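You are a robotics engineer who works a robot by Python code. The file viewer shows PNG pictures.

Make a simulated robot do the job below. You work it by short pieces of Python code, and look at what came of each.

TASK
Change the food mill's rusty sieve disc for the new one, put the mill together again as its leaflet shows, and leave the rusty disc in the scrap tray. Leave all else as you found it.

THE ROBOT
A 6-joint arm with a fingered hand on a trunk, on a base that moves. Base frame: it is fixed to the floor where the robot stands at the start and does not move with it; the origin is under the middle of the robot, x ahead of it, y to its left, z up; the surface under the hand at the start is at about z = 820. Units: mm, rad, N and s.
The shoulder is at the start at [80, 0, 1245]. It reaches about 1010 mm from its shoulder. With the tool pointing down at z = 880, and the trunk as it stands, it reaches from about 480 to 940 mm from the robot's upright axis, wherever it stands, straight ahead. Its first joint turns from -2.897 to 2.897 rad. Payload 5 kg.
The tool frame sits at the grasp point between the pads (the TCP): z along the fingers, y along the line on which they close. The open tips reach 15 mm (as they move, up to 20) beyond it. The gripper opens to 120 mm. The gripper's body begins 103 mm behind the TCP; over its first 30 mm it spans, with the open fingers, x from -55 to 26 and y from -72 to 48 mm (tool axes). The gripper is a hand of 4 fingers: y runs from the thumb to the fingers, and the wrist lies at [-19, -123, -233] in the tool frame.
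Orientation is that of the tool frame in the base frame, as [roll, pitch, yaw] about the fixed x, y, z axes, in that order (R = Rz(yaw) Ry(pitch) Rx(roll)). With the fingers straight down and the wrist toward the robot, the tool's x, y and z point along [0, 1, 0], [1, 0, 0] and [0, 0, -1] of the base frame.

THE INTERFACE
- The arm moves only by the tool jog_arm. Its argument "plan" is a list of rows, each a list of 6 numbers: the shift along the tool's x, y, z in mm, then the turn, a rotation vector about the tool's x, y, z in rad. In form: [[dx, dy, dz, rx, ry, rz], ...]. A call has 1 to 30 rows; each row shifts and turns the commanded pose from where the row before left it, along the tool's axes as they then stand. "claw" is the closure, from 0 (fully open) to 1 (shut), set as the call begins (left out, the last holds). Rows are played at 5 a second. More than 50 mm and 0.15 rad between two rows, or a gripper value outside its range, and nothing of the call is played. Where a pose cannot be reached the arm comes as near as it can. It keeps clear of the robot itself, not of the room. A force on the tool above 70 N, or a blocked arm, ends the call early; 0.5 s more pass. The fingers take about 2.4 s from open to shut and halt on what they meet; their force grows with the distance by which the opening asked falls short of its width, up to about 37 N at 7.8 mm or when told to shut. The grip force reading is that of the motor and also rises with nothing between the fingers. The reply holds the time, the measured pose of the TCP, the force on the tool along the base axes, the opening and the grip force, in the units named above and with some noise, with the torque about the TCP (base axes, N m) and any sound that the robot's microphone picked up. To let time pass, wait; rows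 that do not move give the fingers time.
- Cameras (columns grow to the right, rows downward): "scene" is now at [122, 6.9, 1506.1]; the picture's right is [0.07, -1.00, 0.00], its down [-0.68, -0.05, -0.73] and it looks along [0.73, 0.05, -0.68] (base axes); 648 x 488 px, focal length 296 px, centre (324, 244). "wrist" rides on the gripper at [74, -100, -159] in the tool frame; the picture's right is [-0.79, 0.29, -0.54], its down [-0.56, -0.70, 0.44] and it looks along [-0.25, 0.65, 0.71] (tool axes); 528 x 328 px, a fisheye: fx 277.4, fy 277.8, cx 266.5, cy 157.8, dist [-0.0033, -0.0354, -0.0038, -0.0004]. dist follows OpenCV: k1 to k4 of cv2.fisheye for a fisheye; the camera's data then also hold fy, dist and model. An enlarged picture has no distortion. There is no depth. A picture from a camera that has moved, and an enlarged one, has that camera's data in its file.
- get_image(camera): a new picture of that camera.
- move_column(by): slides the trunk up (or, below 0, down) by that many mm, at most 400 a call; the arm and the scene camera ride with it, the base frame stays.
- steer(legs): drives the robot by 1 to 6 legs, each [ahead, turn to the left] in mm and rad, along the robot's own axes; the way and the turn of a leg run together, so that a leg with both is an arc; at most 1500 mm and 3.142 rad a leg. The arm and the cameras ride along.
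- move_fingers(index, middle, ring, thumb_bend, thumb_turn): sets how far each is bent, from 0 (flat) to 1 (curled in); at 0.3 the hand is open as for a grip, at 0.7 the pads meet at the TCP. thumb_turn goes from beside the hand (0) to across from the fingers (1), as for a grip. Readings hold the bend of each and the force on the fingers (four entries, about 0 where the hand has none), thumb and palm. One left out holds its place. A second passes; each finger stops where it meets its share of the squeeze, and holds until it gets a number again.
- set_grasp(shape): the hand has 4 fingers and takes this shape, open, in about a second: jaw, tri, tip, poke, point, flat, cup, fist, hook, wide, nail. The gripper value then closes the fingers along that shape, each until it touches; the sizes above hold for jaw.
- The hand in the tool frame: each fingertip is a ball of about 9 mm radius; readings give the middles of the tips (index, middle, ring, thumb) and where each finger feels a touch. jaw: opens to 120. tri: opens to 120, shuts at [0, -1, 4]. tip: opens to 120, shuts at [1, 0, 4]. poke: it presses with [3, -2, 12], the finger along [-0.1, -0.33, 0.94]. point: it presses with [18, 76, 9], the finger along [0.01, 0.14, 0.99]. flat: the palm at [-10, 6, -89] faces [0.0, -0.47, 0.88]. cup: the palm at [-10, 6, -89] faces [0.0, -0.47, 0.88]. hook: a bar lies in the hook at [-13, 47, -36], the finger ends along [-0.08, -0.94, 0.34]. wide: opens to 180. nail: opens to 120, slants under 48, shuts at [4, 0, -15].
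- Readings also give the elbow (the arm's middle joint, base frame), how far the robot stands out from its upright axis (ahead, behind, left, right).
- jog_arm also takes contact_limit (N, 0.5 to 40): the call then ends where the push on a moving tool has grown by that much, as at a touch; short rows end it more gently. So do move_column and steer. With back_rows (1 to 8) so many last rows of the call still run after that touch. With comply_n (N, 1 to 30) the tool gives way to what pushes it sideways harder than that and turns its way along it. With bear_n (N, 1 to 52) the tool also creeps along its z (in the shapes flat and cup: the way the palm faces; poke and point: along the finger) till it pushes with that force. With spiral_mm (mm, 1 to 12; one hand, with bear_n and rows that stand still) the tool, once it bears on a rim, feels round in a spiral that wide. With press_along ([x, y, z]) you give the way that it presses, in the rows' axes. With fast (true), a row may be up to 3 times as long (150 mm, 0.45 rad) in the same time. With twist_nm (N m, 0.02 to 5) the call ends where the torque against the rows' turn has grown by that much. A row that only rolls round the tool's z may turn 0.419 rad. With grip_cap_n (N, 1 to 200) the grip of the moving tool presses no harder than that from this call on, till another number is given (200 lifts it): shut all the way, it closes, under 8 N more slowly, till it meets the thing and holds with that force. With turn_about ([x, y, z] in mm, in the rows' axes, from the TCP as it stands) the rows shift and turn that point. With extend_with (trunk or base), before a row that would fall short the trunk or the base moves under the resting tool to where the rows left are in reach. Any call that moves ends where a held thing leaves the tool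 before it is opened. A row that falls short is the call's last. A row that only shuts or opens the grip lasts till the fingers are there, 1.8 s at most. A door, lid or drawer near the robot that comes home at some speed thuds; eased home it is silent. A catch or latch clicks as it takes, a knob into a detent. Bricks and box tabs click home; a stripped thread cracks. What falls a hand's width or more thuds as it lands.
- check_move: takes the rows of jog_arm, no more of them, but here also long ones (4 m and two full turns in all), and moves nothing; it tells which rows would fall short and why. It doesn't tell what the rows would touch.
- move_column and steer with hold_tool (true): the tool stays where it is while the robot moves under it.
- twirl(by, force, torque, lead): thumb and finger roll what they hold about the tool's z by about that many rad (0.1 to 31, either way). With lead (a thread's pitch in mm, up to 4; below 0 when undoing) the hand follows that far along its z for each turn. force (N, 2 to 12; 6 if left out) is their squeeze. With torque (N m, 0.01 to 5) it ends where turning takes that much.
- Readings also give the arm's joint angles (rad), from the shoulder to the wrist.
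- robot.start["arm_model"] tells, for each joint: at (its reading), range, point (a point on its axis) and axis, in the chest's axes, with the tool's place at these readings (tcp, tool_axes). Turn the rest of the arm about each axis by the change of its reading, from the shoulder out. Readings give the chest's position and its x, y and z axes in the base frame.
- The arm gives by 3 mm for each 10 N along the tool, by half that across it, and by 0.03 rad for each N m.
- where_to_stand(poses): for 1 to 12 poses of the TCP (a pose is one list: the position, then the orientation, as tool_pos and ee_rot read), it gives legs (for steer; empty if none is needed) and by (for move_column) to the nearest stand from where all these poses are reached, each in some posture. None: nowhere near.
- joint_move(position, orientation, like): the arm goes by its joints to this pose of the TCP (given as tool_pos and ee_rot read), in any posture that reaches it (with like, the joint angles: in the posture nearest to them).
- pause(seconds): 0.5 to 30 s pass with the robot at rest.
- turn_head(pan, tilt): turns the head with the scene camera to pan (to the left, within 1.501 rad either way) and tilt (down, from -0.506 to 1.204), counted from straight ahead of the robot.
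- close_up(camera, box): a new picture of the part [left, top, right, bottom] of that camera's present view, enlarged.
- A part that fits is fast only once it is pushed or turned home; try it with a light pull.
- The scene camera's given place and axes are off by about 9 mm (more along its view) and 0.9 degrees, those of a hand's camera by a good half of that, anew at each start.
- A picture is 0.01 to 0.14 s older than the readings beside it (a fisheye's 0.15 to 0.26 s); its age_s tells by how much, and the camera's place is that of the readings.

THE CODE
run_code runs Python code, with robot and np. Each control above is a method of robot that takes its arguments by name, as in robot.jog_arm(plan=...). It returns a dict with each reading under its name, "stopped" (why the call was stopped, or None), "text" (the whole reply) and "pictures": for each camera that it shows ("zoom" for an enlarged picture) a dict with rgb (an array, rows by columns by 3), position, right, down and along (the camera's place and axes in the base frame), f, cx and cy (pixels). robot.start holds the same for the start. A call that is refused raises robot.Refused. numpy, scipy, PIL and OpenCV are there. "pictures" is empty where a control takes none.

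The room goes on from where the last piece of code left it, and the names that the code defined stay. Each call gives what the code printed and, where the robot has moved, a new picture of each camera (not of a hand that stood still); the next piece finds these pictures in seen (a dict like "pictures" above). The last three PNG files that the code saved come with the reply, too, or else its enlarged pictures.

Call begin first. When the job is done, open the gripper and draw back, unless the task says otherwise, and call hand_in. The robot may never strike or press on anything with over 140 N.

Request:
begin()

```text
The code runs in /workdir/runs/start0.
clock: 0.0
tool_pos: [714.5, -28.2, 1034.2]
ee_rot: [-3.141, -0.001, 1.571]
force: [1.1, 0.2, -0.9]
moment: [0.01, 0.01, 0.0]
width: 119.6
finger_force: 0.0
shape: jaw
bend: [0.3, 0.3, 0.3, 0.3, 0.97]
finger forces: [0.0, 0.0, 0.1, 0.1, 0.0, 0.0]
fingertips: [[8.1, 67.7, 3.7], [-13.3, 68.8, 5.4], [-36.2, 69.6, -0.5], [-0.4, -68.6, 1.8]]
joint angles: [0.091, 0.792, 0.0, 1.852, 0.061, -2.0, -0.047]
elbow: [394.4, -28.5, 987.4]
trunk travel left (down, up): [-524.0, 316.0]
robot x, y, heading: [0.0, -1.3, 0.001]
stands out: [806.0, 296.0, 338.0, 338.0]
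chest position: [0.7, 1.0, 1245.0]
chest axes: [[1.0, 0.0, -0.0001], [0.0, 1.0, 0.0], [0.0001, 0.0, 1.0]]
head pan, tilt: [0.075, 0.752]
at 0 s; pictures: scene, wrist
```

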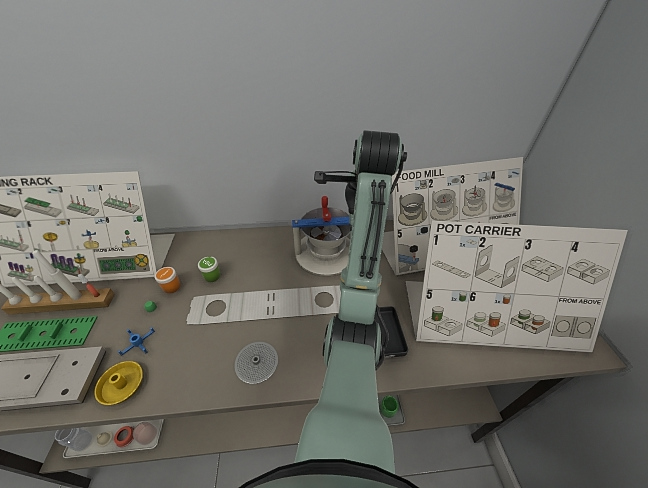

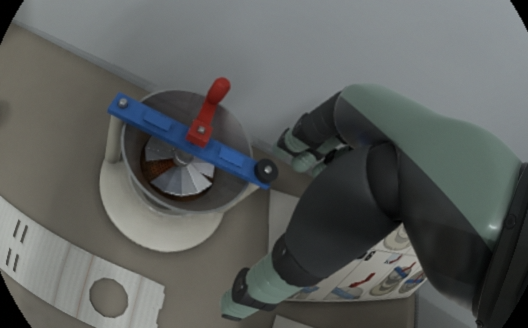

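```python
print(robot.start.keys())
print(robot.start['arm_model'])
for k,v in robot.start['pictures'].items():
    print(k,{a:b for a,b in v.items() if a!='rgb'})
r=robot.close_up(camera='scene',box=[385,150,535,280])
r=robot.close_up(camera='scene',box=[270,180,390,290])
r=robot.close_up(camera='wrist',box=[80,60,300,260])
print(r['text'])
```

```text
dict_keys(['stopped', 'text', 'clock', 'tool_pos', 'ee_rot', 'force', 'moment', 'width', 'finger_force', 'shape', 'bend', 'finger forces', 'fingertips', 'joint angles', 'elbow', 'trunk travel left (down, up)', 'robot x, y, heading', 'stands out', 'chest position', 'chest axes', 'head pan, tilt', 'pictures', 'arm_model'])
{'at': [0.09128, 0.79308, 0.0, 1.85179, 0.06039, -2.00032, -0.04782], 'range': [[-2.86234, 2.86234], [-1.15192, 2.16421], [0.0, 0.0], [0.03491, 2.56563], [-2.86234, 2.86234], [-2.00713, 2.00713], [-3.00197, 3.00197]], 'point': [[79.9, 0.0, 105.1], [79.9, 0.0, 0.1], [166.5, -7.9, -85.6], [395.8, -28.9, -258.0], [481.3, -36.8, -180.8], [591.0, -46.8, 22.4], [633.1, -46.8, -33.5]], 'axis': [[0.0001, 0.0, -1.0], [-0.0912, -0.9958, 0.0], [0.0, 0.0, 0.0], [-0.0912, -0.9958, 0.0], [0.4745, -0.0435, 0.8792], [-0.0383, -0.9989, -0.0287], [0.6019, -0.0001, -0.7986]], 'slides': [False, False, False, False, False, False, False], 'tcp': [713.9, -27.4, -210.6], 'tool_axes': [[0.0001, 1.0, -0.0001], [1.0, -0.0001, 0.0001], [0.0001, -0.0001, -1.0]]}
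scene {'position': array([ 122. ,    6.9, 1506.1]), 'right': array([ 0.0746, -0.9972,  0.    ]), 'down': array([-0.6817, -0.051 , -0.7298]), 'along': array([ 0.7278,  0.0544, -0.6836]), 'f': 295.5, 'cx': 324.0, 'cy': 244.0, 'age_s': 0.05}
wrist {'position': array([ 613.9,   46.7, 1191.2]), 'right': array([ 0.2885, -0.7895,  0.5416]), 'down': array([-0.7   , -0.5599, -0.4432]), 'along': array([ 0.6532, -0.2512, -0.7143]), 'f': 277.4, 'cx': 266.5, 'cy': 157.8, 'fy': 277.8, 'dist': array([-0.0033, -0.0354, -0.0038, -0.0004]), 'model': 'fisheye', 'age_s': 0.199}
1.92 times; it has an f, cx and cy of its own
at 0 s; pictures: 002_zoom.png, 003_zoom.png, 004_zoom.png
```

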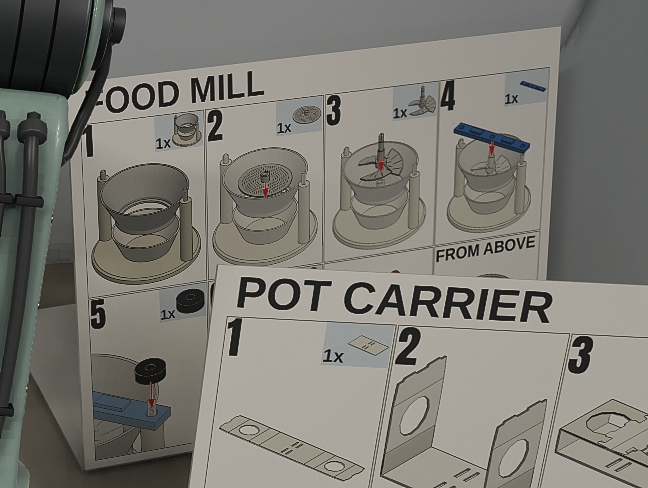

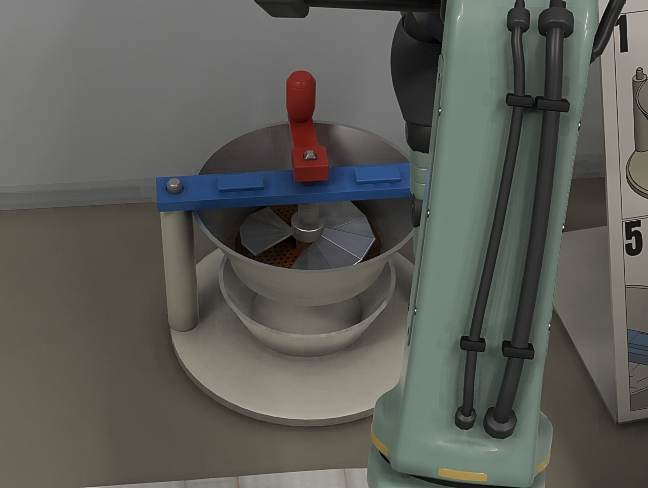

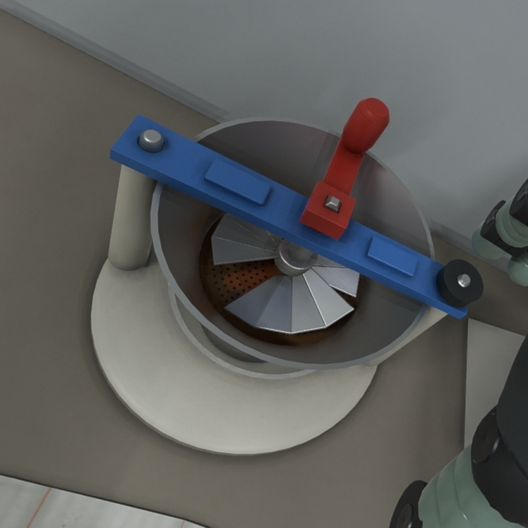

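```python
import cv2, numpy as np
from scipy.spatial.transform import Rotation as Rot
from PIL import Image
np.set_printoptions(precision=3,suppress=True,linewidth=150)
S={'r':robot.start}
def Rof(r): return Rot.from_euler('xyz',r['ee_rot']).as_matrix()
def show(r,full=False):
    S['r']=r
    print('t',r['clock'],'pos',r['tool_pos'],'rot',r['ee_rot'],'F',r['force'],'M',r['moment'],'w',r['width'],'gf',r['finger_force'],'stop',r['stopped'])
    if full: print(r['text'])
    return r
def ray(p,u,v):
    if p.get('model')=='fisheye':
        K=np.array([[p['f'],0,p['cx']],[0,p['fy'],p['cy']],[0,0,1.]])
        x,y=cv2.fisheye.undistortPoints(np.array([[[u,v]]],float),K,np.array(p['dist']))[0,0]
    else:
        x=(u-p['cx'])/p['f'];y=(v-p['cy'])/p['f']
    d=p['along']+x*p['right']+y*p['down']
    return d/np.linalg.norm(d)
def onz(p,u,v,z):
    d=ray(p,u,v);return p['position']+d*(z-p['position'][2])/d[2]
def proj(p,X):
    X=np.atleast_2d(X)-p['position']
    c=np.stack([X@p['right'],X@p['down'],X@p['along']],1)
    if p.get('model')=='fisheye':
        rr=np.hypot(c[:,0],c[:,1]);th=np.arctan2(rr,c[:,2]);k=p['dist']
        td=th*(1+k[0]*th**2+k[1]*th**4+k[2]*th**6+k[3]*th**8)
        return np.stack([p['cx']+p['f']*td*c[:,0]/rr,p['cy']+p['fy']*td*c[:,1]/rr],1)
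    return np.stack([p['cx']+p['f']*c[:,0]/c[:,2],p['cy']+p['f']*c[:,1]/c[:,2]],1)
def tri(obs):
    A=np.zeros((3,3));b=np.zeros(3)
    for p,u,v in obs:
        d=ray(p,u,v);M=np.eye(3)-np.outer(d,d);A+=M;b+=M@p['position']
    X=np.linalg.solve(A,b)
    return X,[round(float(np.linalg.norm(np.cross(ray(p,u,v),X-p['position']))),1) for p,u,v in obs]
P={}
def zoom(name,cam,box):
    r=robot.close_up(camera=cam,box=[int(b) for b in box]);P[name]=r['pictures']['zoom'];return P[name]
P['s0']=robot.start['pictures']['scene'];P['w0']=robot.start['pictures']['wrist']
zoom('s0m','scene',[270,180,390,290]);zoom('w0m','wrist',[80,60,300,260])
for n,(u,v) in dict(disc=(256,362),mill=(322,258),tray=(393,335),fm_bl=(398,275),pc_bl=(417,340),pc_br=(592,352),edge=(300,400),back=(250,228)).items():
    print(n,onz(P['s0'],u,v,820))
r=show(robot.move_column(by=300))
r=show(robot.turn_head(pan=-0.3,tilt=0.85))
```

```text
disc [430.501 192.324 820.   ]
mill [785.957  63.01  820.   ]
tray [ 526.319 -139.751  820.   ]
fm_bl [ 731.206 -174.221  820.   ]
pc_bl [ 516.816 -198.781  820.   ]
pc_br [ 516.413 -620.222  820.   ]
edge [354.274  76.524 820.   ]
back [916.695 333.802 820.   ]
t 4.2 pos [713.5, -27.9, 1333.5] rot [-3.141, -0.001, 1.571] F [-0.1, -0.2, -0.5] M [-0.05, -0.02, 0.02] w 119.6 gf 0.1 stop None
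t 5.5 pos [715.7, -26.9, 1333.3] rot [-3.141, -0.001, 1.571] F [0.2, 0.4, -0.5] M [0.0, 0.01, 0.04] w 119.6 gf 0.0 stop None
at 5 s; pictures: scene, wrist, 005_zoom.png, 006_zoom.png
```

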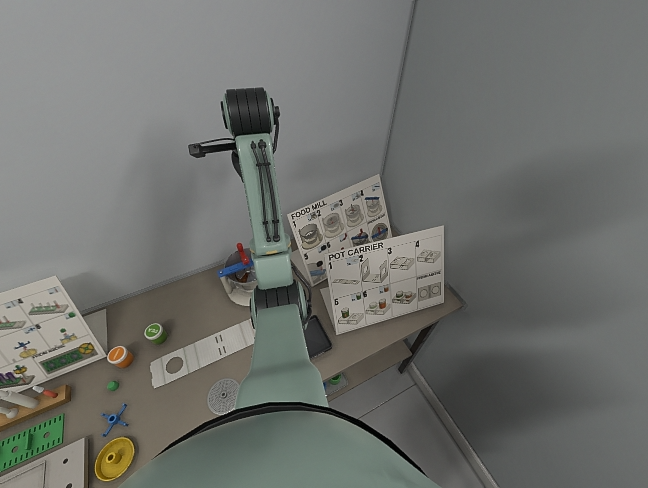

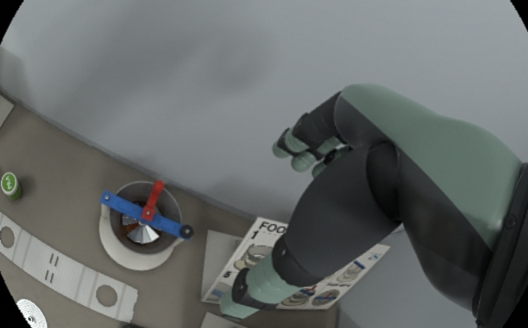

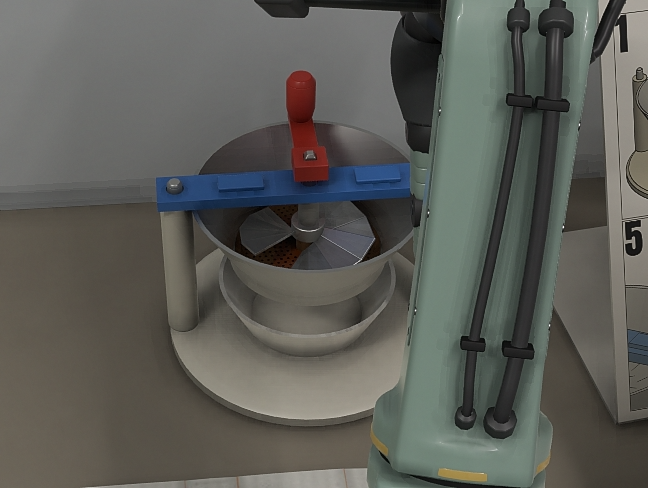

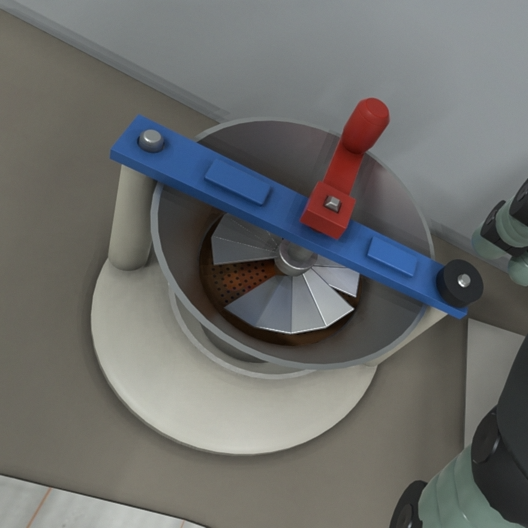

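```python
P['s1']=seen['scene'];P['w1']=seen['wrist']
def Rdown(yaw=0,tilt=0):
    R0=np.array([[0,1,0],[1,0,0],[0,0,-1.]]).T
    return Rot.from_rotvec([0,0,yaw]).as_matrix()@R0@Rot.from_rotvec([tilt,0,0]).as_matrix()
def rows_to(p0,R0,p1,R1,step=45,astep=0.13,nmin=1):
    rv=Rot.from_matrix(R0.T@R1).as_rotvec()
    n=int(max(nmin,np.ceil(np.linalg.norm(p1-p0)/step),np.ceil(np.linalg.norm(rv)/astep)))
    rows=[];R=R0.copy();dR=Rot.from_rotvec(rv/n).as_matrix()
    for i in range(n):
        rows.append([float(x) for x in list(R.T@(p1-p0)/n)+list(rv/n)]);R=R@dR
    return rows
def cur():
    r=S['r'];return np.array(r['tool_pos'],float),Rof(r)
def goto(p=None,R=None,step=45,astep=0.13,quiet=False,check=False,**kw):
    p0,R0=cur()
    p=p0 if p is None else np.array(p,float);R=R0 if R is None else R
    rows=rows_to(p0,R0,p,R,step,astep)
    if check:
        print(robot.check_move(plan=rows_to(p0,R0,p,R,1e4,10,8))['text']);return
    for i in range(0,len(rows),30):
        r=robot.jog_arm(plan=rows[i:i+30],**kw);S['r']=r
        if r['stopped']: break
    if not quiet or r['stopped']: show(r)
    return r
goto([640,-430,1250],Rdown(0),check=True)
r=goto([640,-430,1250],Rdown(0))
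print(r['text'])
```

```text
every row is in reach
fingertips at the last pose, as now bent (base frame): [[706.0, -423.0, 1247.0], [707.0, -445.0, 1246.0], [707.0, -467.0, 1252.0], [569.0, -431.0, 1249.0]]
t 8.0 pos [637.0, -433.1, 1252.8] rot [-3.141, -0.003, 1.571] F [-0.8, -0.6, -0.1] M [0.0, 0.02, -0.04] w 119.4 gf 0.1 stop None
clock: 8.0
tool_pos: [637.0, -433.1, 1252.8]
ee_rot: [-3.141, -0.003, 1.571]
force: [-0.8, -0.6, -0.1]
moment: [0.0, 0.02, -0.04]
width: 119.4
finger_force: 0.1
shape: jaw
bend: [0.3, 0.3, 0.3, 0.3, 0.97]
finger forces: [0.0, 0.1, 0.0, 0.0, 0.0, 0.0]
fingertips: [[8.1, 67.7, 3.7], [-13.3, 68.8, 5.4], [-36.2, 69.6, -0.5], [-0.4, -68.6, 1.8]]
joint angles: [0.808, 0.862, 0.0, 1.365, 0.457, -1.731, -0.618]
elbow: [309.9, -242.3, 1307.8]
joints allow a turn about the tool's z of: [2.094, -0.873]
trunk travel left (down, up): [-824.0, 16.0]
robot x, y, heading: [0.0, -1.3, 0.001]
stands out: [729.0, 296.0, 338.0, 506.0]
chest position: [1.0, 1.0, 1542.9]
chest axes: [[1.0, 0.0, -0.0003], [0.0, 1.0, -0.0006], [0.0003, 0.0006, 1.0]]
head pan, tilt: [-0.298, 0.848]
at 8 s; pictures: scene, wrist
```

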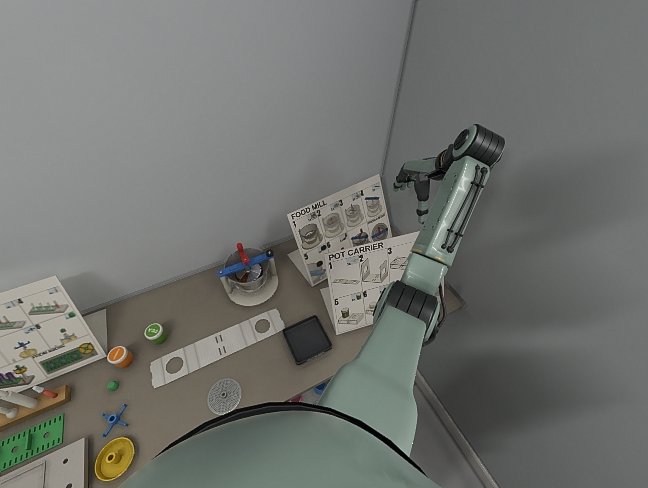

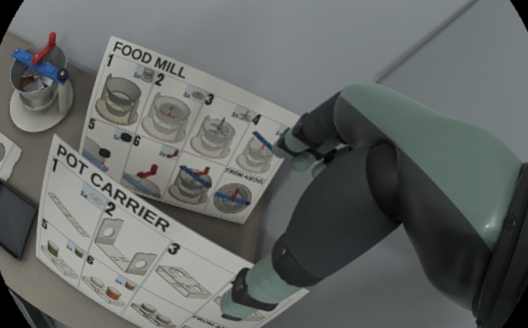

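```python
P['s2']=seen['scene'];P['w2']=seen['wrist']
zoom('l1','wrist',[75,110,185,210]);zoom('l2','wrist',[160,135,270,230]);zoom('l3','wrist',[85,55,205,150])
```

```text
at 8 s; pictures: 013_zoom.png, 014_zoom.png, 015_zoom.png
```

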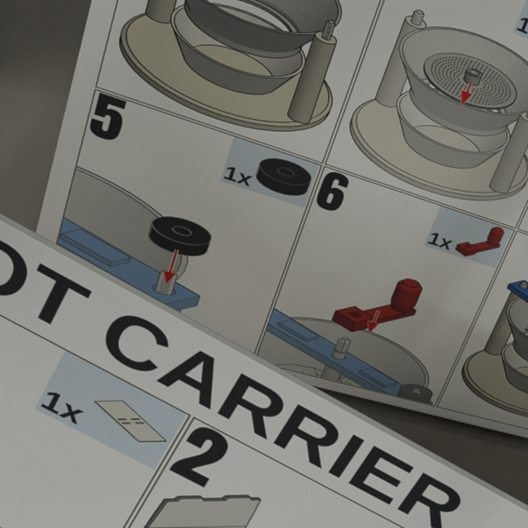

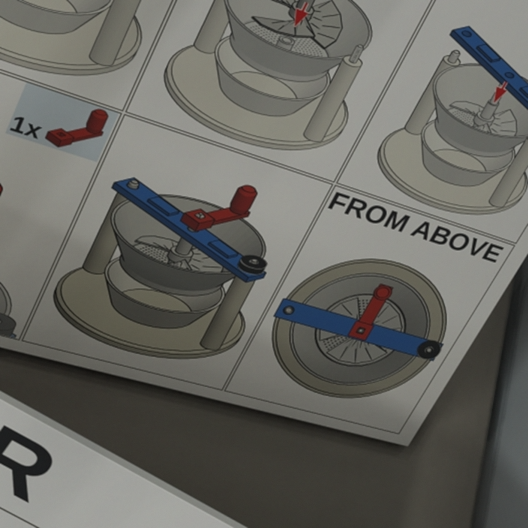

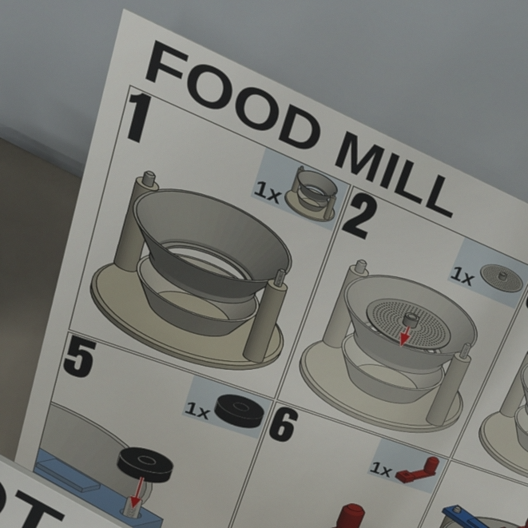

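```python
zoom('l4','wrist',[140,80,200,140]);zoom('l5','wrist',[185,100,245,160]);zoom('l6','wrist',[85,125,135,175])
```

```text
at 8 s; pictures: 016_zoom.png, 017_zoom.png, 018_zoom.png
```

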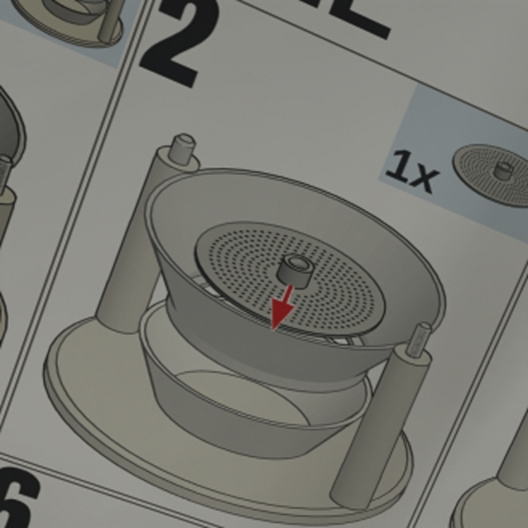

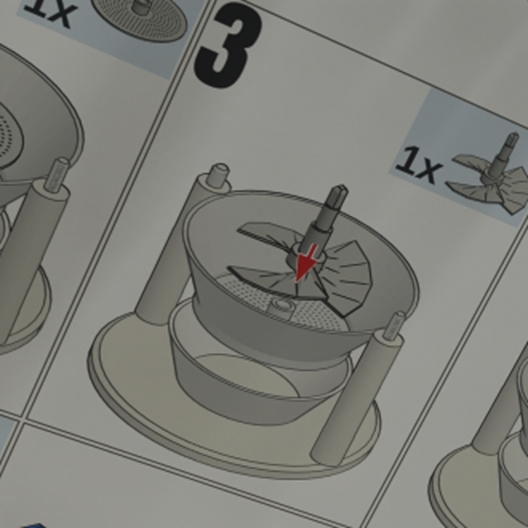

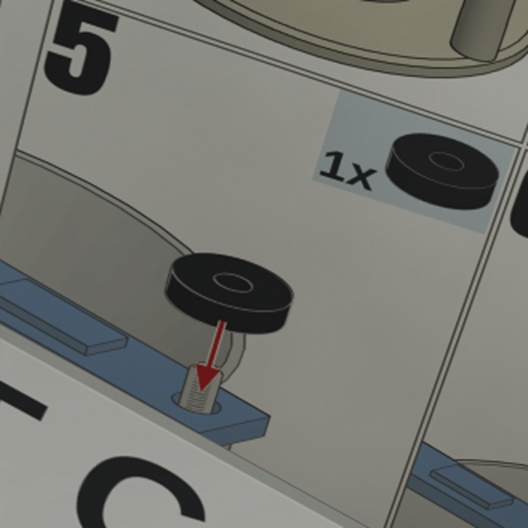

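```python
zoom('s2m','scene',[200,235,300,310]);zoom('s2d','scene',[180,360,280,435]);zoom('w2m','wrist',[0,25,110,135])
```

```text
at 8 s; pictures: 019_zoom.png, 020_zoom.png, 021_zoom.png
```

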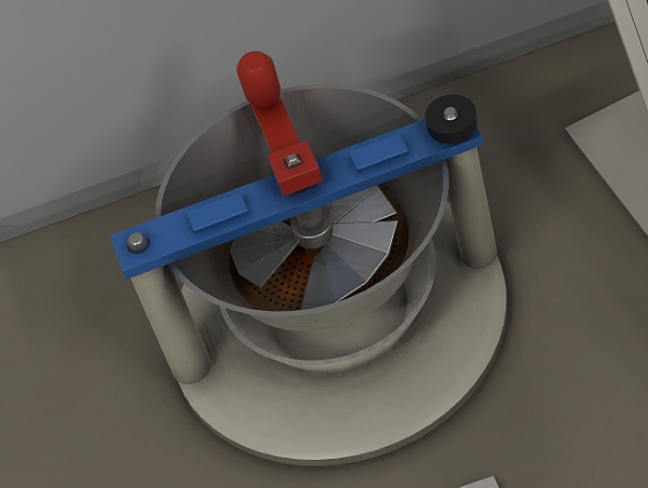

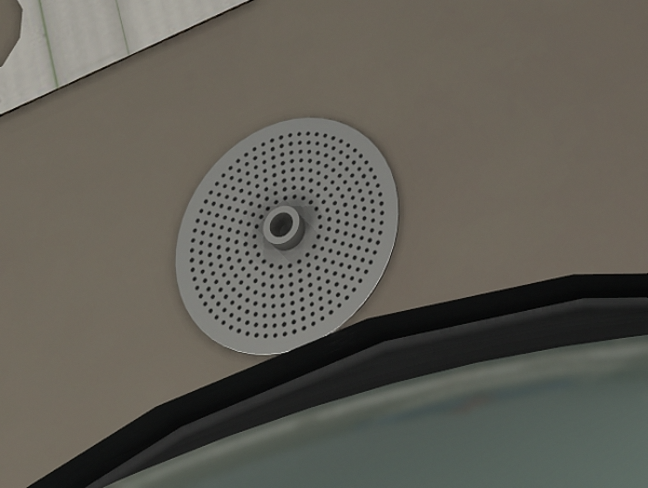

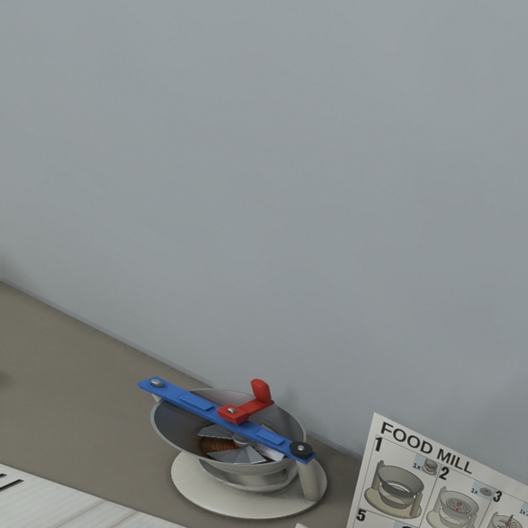

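```python
def ortho(p,z,x0,x1,y0,y1,s=1.0,grid=50,name=None):
    xs=np.arange(x1,x0,-1/s);ys=np.arange(y1,y0,-1/s)
    X,Y=np.meshgrid(xs,ys,indexing='ij')
    uv=proj(p,np.stack([X.ravel(),Y.ravel(),np.full(X.size,z)],1)).astype(np.float32).reshape(X.shape+(2,))
    im=cv2.remap(np.ascontiguousarray(p['rgb']),uv[...,0]-0.5*0,uv[...,1]-0.5*0,cv2.INTER_CUBIC)
    if grid:
        for x in np.arange(np.ceil(x0/grid)*grid,x1,grid):
            v=int(round((x1-x)*s));cv2.line(im,(0,v),(im.shape[1],v),(255,255,0),1);cv2.putText(im,'%d'%x,(2,v-2),0,0.4,(255,255,255),1)
        for y in np.arange(np.ceil(y0/grid)*grid,y1,grid):
            u=int(round((y1-y)*s));cv2.line(im,(u,0),(u,im.shape[0]),(255,255,0),1);cv2.putText(im,'%d'%y,(u+2,12),0,0.4,(255,255,255),1)
    if name: Image.fromarray(im).save(name)
    return im
_=ortho(P['s2'],820,300,1000,-400,600,1.0,100,'map.png')
print('pin',tri([(P['s0m'],175,185),(P['w0m'],151,138),(P['s2m'],135,240),(P['w2m'],157,381)]))
print('shaft',tri([(P['s0m'],309,154),(P['w0m'],333,202),(P['s2m'],292,158),(P['w2m'],232,409)]))
print('stud',tri([(P['w0m'],464,281),(P['s2m'],451,113),(P['w2m'],301,447)]))
print('knob',tri([(P['s0m'],301,78),(P['w0m'],372,110),(P['s2m'],254,62),(P['w2m'],259,383)]))
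```

```text
pin (array([787.862, 135.63 , 956.623]), [6.3, 10.0, 10.4, 7.1])
shaft (array([803.567,  47.64 , 975.623]), [6.3, 9.4, 9.9, 6.9])
stud (array([816.546, -40.759, 965.6  ]), [7.4, 11.4, 4.0])
knob (array([861.58 ,  58.437, 993.17 ]), [7.6, 9.9, 10.6, 8.3])
at 8 s; pictures: map.png
```

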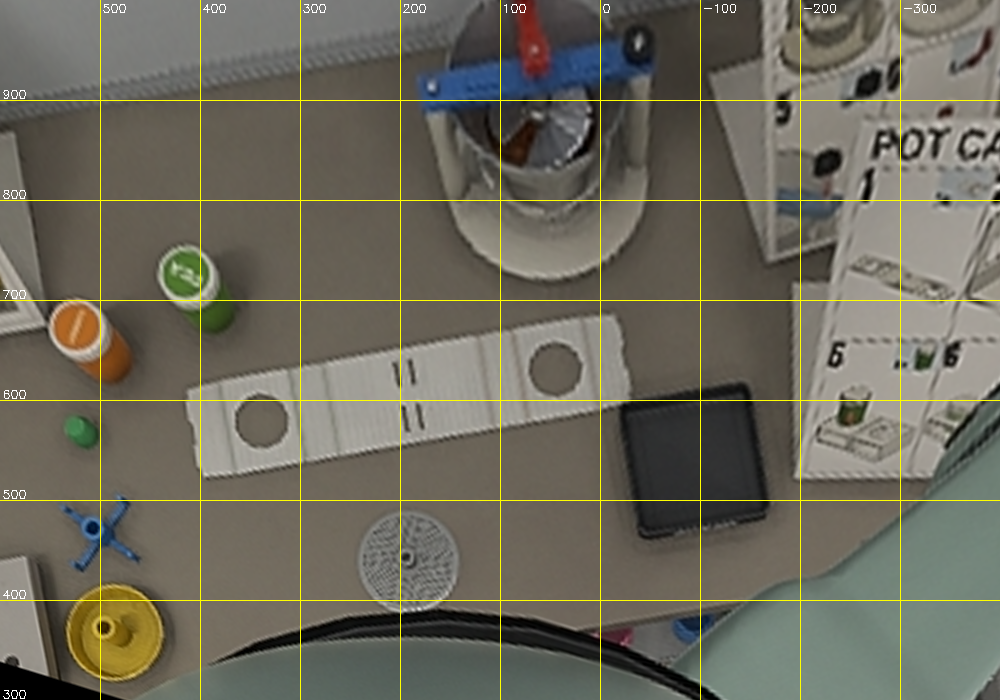

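```python
from scipy.optimize import least_squares
AM=robot.start['arm_model']
def fk(q):
    R=np.eye(3);t=np.zeros(3);pts=[]
    for i in range(7):
        a=np.array(AM['axis'][i]);p=np.array(AM['point'][i])
        pts.append(R@p+t)
        if np.linalg.norm(a)<0.5: continue
        Ri=Rot.from_rotvec(a/np.linalg.norm(a)*(q[i]-AM['at'][i])).as_matrix()
        t=t+R@(p-Ri@p);R=R@Ri
    return R@np.array(AM['tcp'])+t,R@np.array(AM['tool_axes']).T,pts
idx=[0,1,3,4,5,6]
def ik(p,R,chest=None,q0=None):
    chest=np.array(S['r']['chest position'] if chest is None else chest,float)
    q0=np.array(S['r']['joint angles'] if q0 is None else q0,float)
    lo=np.array([AM['range'][i][0] for i in idx]);hi=np.array([AM['range'][i][1] for i in idx])
    def f(x):
        q=np.zeros(7);q[idx]=x;pp,RR,_=fk(q)
        return np.r_[pp+chest-p,200*Rot.from_matrix(RR.T@R).as_rotvec()]
    s=least_squares(f,np.clip(q0[idx],lo+1e-3,hi-1e-3),bounds=(lo,hi))
    q=np.zeros(7);q[idx]=s.x
    return q,round(float(np.linalg.norm(s.fun)),1)
print(fk(S['r']['joint angles'])[0]+S['r']['chest position'],S['r']['tool_pos'])
for cz in (1245,1345,1445,1540):
  for p in ([805,48,980],[805,48,890],[805,48,1080],[435,192,835],[540,-90,835],[760,260,830]):
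    print(cz,p,*ik(np.array(p),Rdown(0),[1,1,cz]))
zoom('tray','scene',[275,305,345,375])
r=goto([720,-20,1150],Rdown(0))
r=show(robot.turn_head(pan=0.1,tilt=0.9))
```

```text
[ 636.873 -432.512 1250.988] [637.0, -433.1, 1252.8]
1245 [805, 48, 980] [-0.046  0.847  0.     1.493 -0.028 -1.694  0.033] 0.0
1245 [805, 48, 890] [-0.046  0.723  0.     1.441 -0.027 -1.518  0.038] 0.0
1245 [805, 48, 1080] [-0.046  1.018  0.     1.479 -0.029 -1.852  0.029] 0.0
1245 [435, 192, 835] [-0.639 -0.009  0.     2.432 -0.383 -1.858  0.422] 0.0
1245 [540, -90, 835] [ 0.317  0.134  0.     2.253  0.193 -1.762 -0.219] 0.0
1245 [760, 260, 830] [-0.407  0.669  0.     1.353 -0.243 -1.421  0.368] 0.0
1345 [805, 48, 980] [-0.046  0.711  0.     1.431 -0.028 -1.497  0.039] 0.0
1345 [805, 48, 890] [-0.046  0.628  0.     1.307 -0.029 -1.289  0.045] 0.0
1345 [805, 48, 1080] [-0.046  0.847  0.     1.493 -0.028 -1.694  0.033] 0.0
1345 [435, 192, 835] [-0.639 -0.164  0.     2.24  -0.367 -1.535  0.549] 0.0
1345 [540, -90, 835] [ 0.317 -0.003  0.     2.077  0.19  -1.455 -0.279] 0.0
1345 [760, 260, 830] [-0.407  0.61   0.     1.161 -0.261 -1.178  0.433] 0.0
1445 [805, 48, 980] [-0.046  0.621  0.     1.288 -0.029 -1.264  0.045] 0.0
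1445 [805, 48, 890] [-0.046  0.594  0.     1.072 -0.032 -1.021  0.054] 0.0
1445 [805, 48, 1080] [-0.046  0.711  0.     1.431 -0.028 -1.497  0.039] 0.0
1445 [435, 192, 835] [-0.639 -0.225  0.     1.992 -0.388 -1.247  0.664] 0.0
1445 [540, -90, 835] [ 0.317 -0.062  0.     1.839  0.206 -1.163 -0.339] 0.0
1445 [760, 260, 830] [-0.407  0.634  0.     0.824 -0.315 -0.877  0.537] 0.0
1540 [805, 48, 980] [-0.046  0.594  0.     1.057 -0.033 -1.006  0.054] 0.0
1540 [805, 48, 890] [-0.046  0.665  0.     0.659 -0.044 -0.679  0.071] 0.0
1540 [805, 48, 1080] [-0.046  0.624  0.     1.298 -0.029 -1.277  0.045] 0.0
1540 [435, 192, 835] [-0.639 -0.212  0.     1.702 -0.442 -0.993  0.788] 0.0
1540 [540, -90, 835] [ 0.317 -0.051  0.     1.549  0.244 -0.891 -0.412] 0.0
1540 [760, 260, 830] [-0.403  0.797  0.     0.208 -0.581 -0.423  0.864] 17.6
t 10.6 pos [721.1, -17.6, 1146.9] rot [-3.139, 0.006, 1.567] F [0.6, 0.5, -0.3] M [0.0, 0.01, 0.02] w 119.4 gf 0.1 stop None
t 11.8 pos [721.2, -17.8, 1147.1] rot [-3.141, 0.004, 1.569] F [0.1, -1.0, 0.1] M [0.0, 0.03, 0.01] w 119.4 gf 0.1 stop None
at 12 s; pictures: scene, wrist, 022_zoom.png
```

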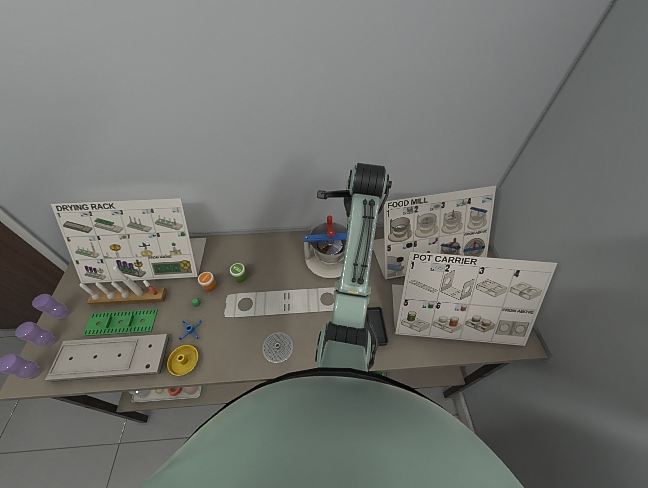

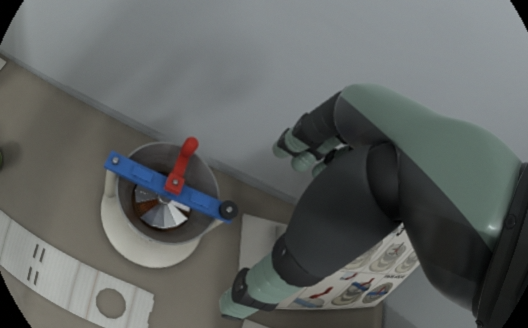

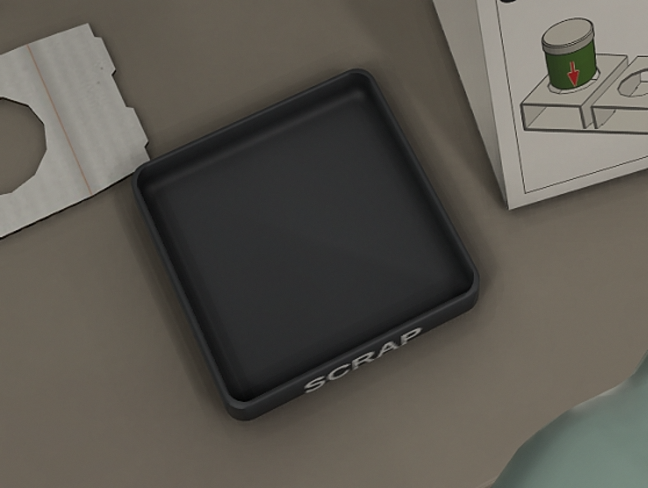

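```python
r=show(robot.move_column(by=-150,hold_tool=True))
def settle(t=0.5):
    r=robot.pause(seconds=t);S['r']=r;return r
def look(name,X,half=100,cam='wrist'):
    # enlarged picture around 3D point X; half in px of the full picture
    r=robot.get_image(camera=cam);p=r['pictures'][cam];P[name+'_full']=p
    u,v=proj(p,np.array(X,float))[0]
    H,W=p['rgb'].shape[:2]
    hx=half; hy=half if cam=='wrist' else half*488/648
    u=np.clip(u,hx,W-hx);v=np.clip(v,hy,H-hy)
    r=robot.close_up(camera=cam,box=[int(u-hx),int(v-hy),int(u+hx),int(v+hy)])
    z=r['pictures']['zoom'];z['full']=p;z['rd']=S['r'];P[name]=z
    return z
for yaw,p in [(0,[770,20,1050]),(0.9,[790,30,1050]),(-0.7,[760,60,1050]),(1.6,[800,40,1060])]:
    print(yaw,*ik(np.array(p),Rdown(yaw)))
goto([770,20,1050],Rdown(0));show(settle())
z=look('c0',[803,48,960],105)
print({a:b for a,b in z.items() if a not in('rgb','full','rd')})
print({a:b for a,b in z['full'].items() if a not in('rgb','full','rd')})
```

```text
t 14.6 pos [721.4, -17.7, 1147.4] rot [-3.141, 0.004, 1.569] F [-0.6, 0.8, 0.6] M [0.01, -0.03, 0.0] w 119.4 gf 0.0 stop None
0 [-0.002  0.657  0.     1.603 -0.001 -1.614  0.002] 0.0
0.9 [ 0.119  0.859  0.     1.195  0.541 -1.663 -0.859] 0.0
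-0.7 [-0.215  0.699  0.     1.519 -0.507 -1.761  0.7  ] 0.0
1.6 [ 0.109  1.339  0.     0.208  0.64  -1.629 -1.697] 1.5
t 15.7 pos [770.5, 21.5, 1048.6] rot [-3.137, 0.006, 1.569] F [-0.8, -0.5, -0.2] M [-0.03, -0.01, -0.03] w 119.5 gf 0.0 stop None
t 16.2 pos [770.3, 21.5, 1048.2] rot [-3.141, 0.004, 1.569] F [-0.2, 0.0, 0.2] M [-0.01, 0.01, 0.04] w 119.5 gf 0.1 stop None
{'position': array([ 672.2,   96.4, 1206.6]), 'right': array([ 0.287, -0.787,  0.546]), 'down': array([-0.701, -0.561, -0.44 ]), 'along': array([ 0.653, -0.256, -0.713]), 'f': 545.8, 'cx': 424.8, 'cy': 142.2, 'age_s': 0.19}
{'position': array([ 672.2,   96.4, 1206.6]), 'right': array([ 0.287, -0.787,  0.546]), 'down': array([-0.701, -0.561, -0.44 ]), 'along': array([ 0.653, -0.256, -0.713]), 'f': 277.4, 'cx': 266.5, 'cy': 157.8, 'fy': 277.8, 'dist': array([-0.003, -0.035, -0.004, -0.   ]), 'model': 'fisheye', 'age_s': 0.19}
at 16 s; pictures: scene, wrist, 030_zoom.png
```

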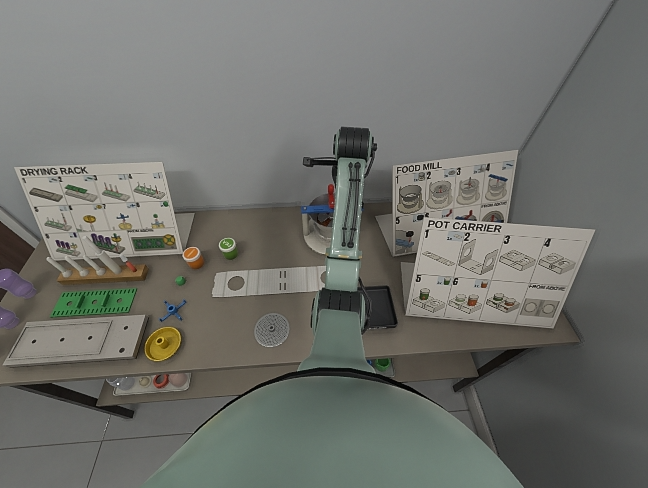

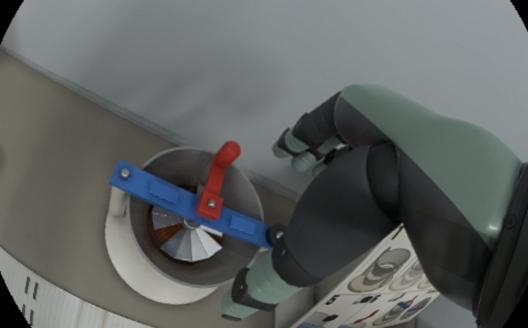

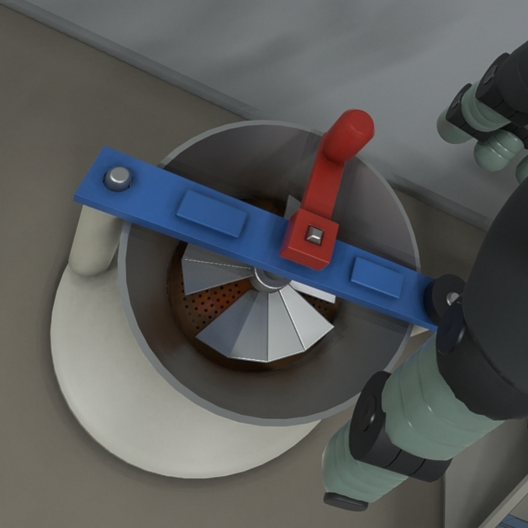

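```python
F0={'pin':[788,136,957],'shaft':[803,48,975],'stud':[817,-41,965]}
def tile(ims,cols=3):
    h=max(i.shape[0] for i in ims);w=max(i.shape[1] for i in ims)
    rows=(len(ims)+cols-1)//cols;out=np.zeros((rows*h,cols*w,3),np.uint8)
    for k,i in enumerate(ims): out[(k//cols)*h:(k//cols)*h+i.shape[0],(k%cols)*w:(k%cols)*w+i.shape[1]]=i
    return out
def avgpose(n=4):
    ps=[];Rs=[]
    for i in range(n):
        r=robot.get_image(camera='wrist')
        if 'tool_pos' not in r: return None
        ps.append(r['tool_pos']);Rs.append(r['ee_rot'])
    return ps,Rs
print(avgpose())
r=robot.get_image(camera='wrist');print(r['text']);print(r.keys())
views=[]
for yaw,T in [(0,(75,50,75)),(0.8,(75,30,80)),(1.5,(70,30,85)),(-0.8,(70,30,85)),(0,(110,-60,110))]:
    R=Rdown(yaw);p=np.array(F0['shaft'])-R@np.array(T);print(yaw,p,*ik(p,R));views.append((p,R))
```

```text
None
taken
dict_keys(['stopped', 'text', 'taken', 'pictures'])
0 [ 753.  -27. 1050.] [ 0.083  0.625  0.     1.664  0.05  -1.645 -0.063] 0.0
0.8 [ 835.901  -25.774 1055.   ] [ 0.184  0.995  0.     0.929  0.525 -1.534 -0.897] 0.0
1.5 [ 870.703   13.124 1060.   ] [ 0.135  1.346  0.     0.208  0.638 -1.446 -1.657] 38.4
-0.8 [ 731.884   20.751 1060.   ] [-0.172  0.657  0.     1.637 -0.543 -1.849  0.7  ] 0.0
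0 [ 863.  -62. 1085.] [ 0.122  0.93   0.     1.158  0.074 -1.447 -0.107] 0.0
at 16 s; pictures: none, as the robot has not moved
```

```python
views=[(np.array([740,-27,1055.]),Rdown(0)),(np.array([810,-25,1065.]),Rdown(0.8)),(np.array([780,20,1070.]),Rdown(1.4)),(np.array([725,40,1065.]),Rdown(-0.8)),(np.array([830,-70,1110.]),Rdown(0)),(np.array([660,60,1060.]),Rdown(0))]
for p,R in views: print(*ik(p,R))
def settle_avg(n=3):
    ps=[];Rs=[]
    for i in range(n):
        r=settle(0.5);ps.append(r['tool_pos']);Rs.append(Rof(r))
    return np.mean(ps,0),Rot.from_matrix(np.array(Rs)).mean().as_matrix(),np.array(ps),Rs
V={}
for k,(p,R) in enumerate(views):
    goto(p,R,quiet=True);settle(0.5);pm,Rm,ps,Rs=settle_avg(3)
    print(k,pm,ps.std(0),[Rot.from_matrix(Rm.T@x).as_rotvec()*1000 for x in Rs])
    for n,X in F0.items():
        z=look('v%d%s'%(k,n),X,30);z['tp']=pm;z['tR']=Rm
    V[k]=(pm,Rm)
for j in range(3):
    Image.fromarray(tile([P['v%d%s'%(k,n)]['rgb'] for k in (2*j,2*j+1) for n in F0])).save('cal%d.png'%j)
```

```text
[ 0.085  0.607  0.     1.719  0.052 -1.681 -0.062] 0.0
[ 0.19   0.923  0.     1.111  0.528 -1.632 -0.847] 0.0
[ 0.148  1.046  0.     0.867  0.672 -1.829 -1.342] 0.0
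[-0.209  0.658  0.     1.654 -0.563 -1.878  0.714] 0.0
[ 0.141  0.882  0.     1.342  0.085 -1.583 -0.112] 0.0
[-0.09   0.466  0.     2.01  -0.056 -1.832  0.058] 0.0
0 [ 741.6    -28.533 1056.033] [0.    0.047 0.047] [array([-0., -0.,  0.]), array([-0., -0.,  0.]), array([-0., -0.,  0.])]
1 [ 809.7    -25.2   1065.233] [0.    0.    0.047] [array([-0.,  0., -0.]), array([-0.,  0., -0.]), array([-0.,  0., -0.])]
2 [ 778.9   21.  1069.4] [0. 0. 0.] [array([ 0.,  0., -0.]), array([ 0.,  0., -0.]), array([ 0.,  0., -0.])]
3 [ 724.9     40.767 1065.433] [0.    0.047 0.047] [array([-0., -0., -0.]), array([-0., -0., -0.]), array([-0., -0., -0.])]
4 [ 830.1    -72.233 1111.   ] [0.    0.047 0.   ] [array([0., 0., 0.]), array([0., 0., 0.]), array([0., 0., 0.])]
5 [ 658.5     59.9   1056.733] [0.    0.    0.047] [array([ 0., -0.,  0.]), array([ 0., -0.,  0.]), array([ 0., -0.,  0.])]
at 41 s; pictures: scene, wrist, cal0.png, cal1.png, cal2.png
```

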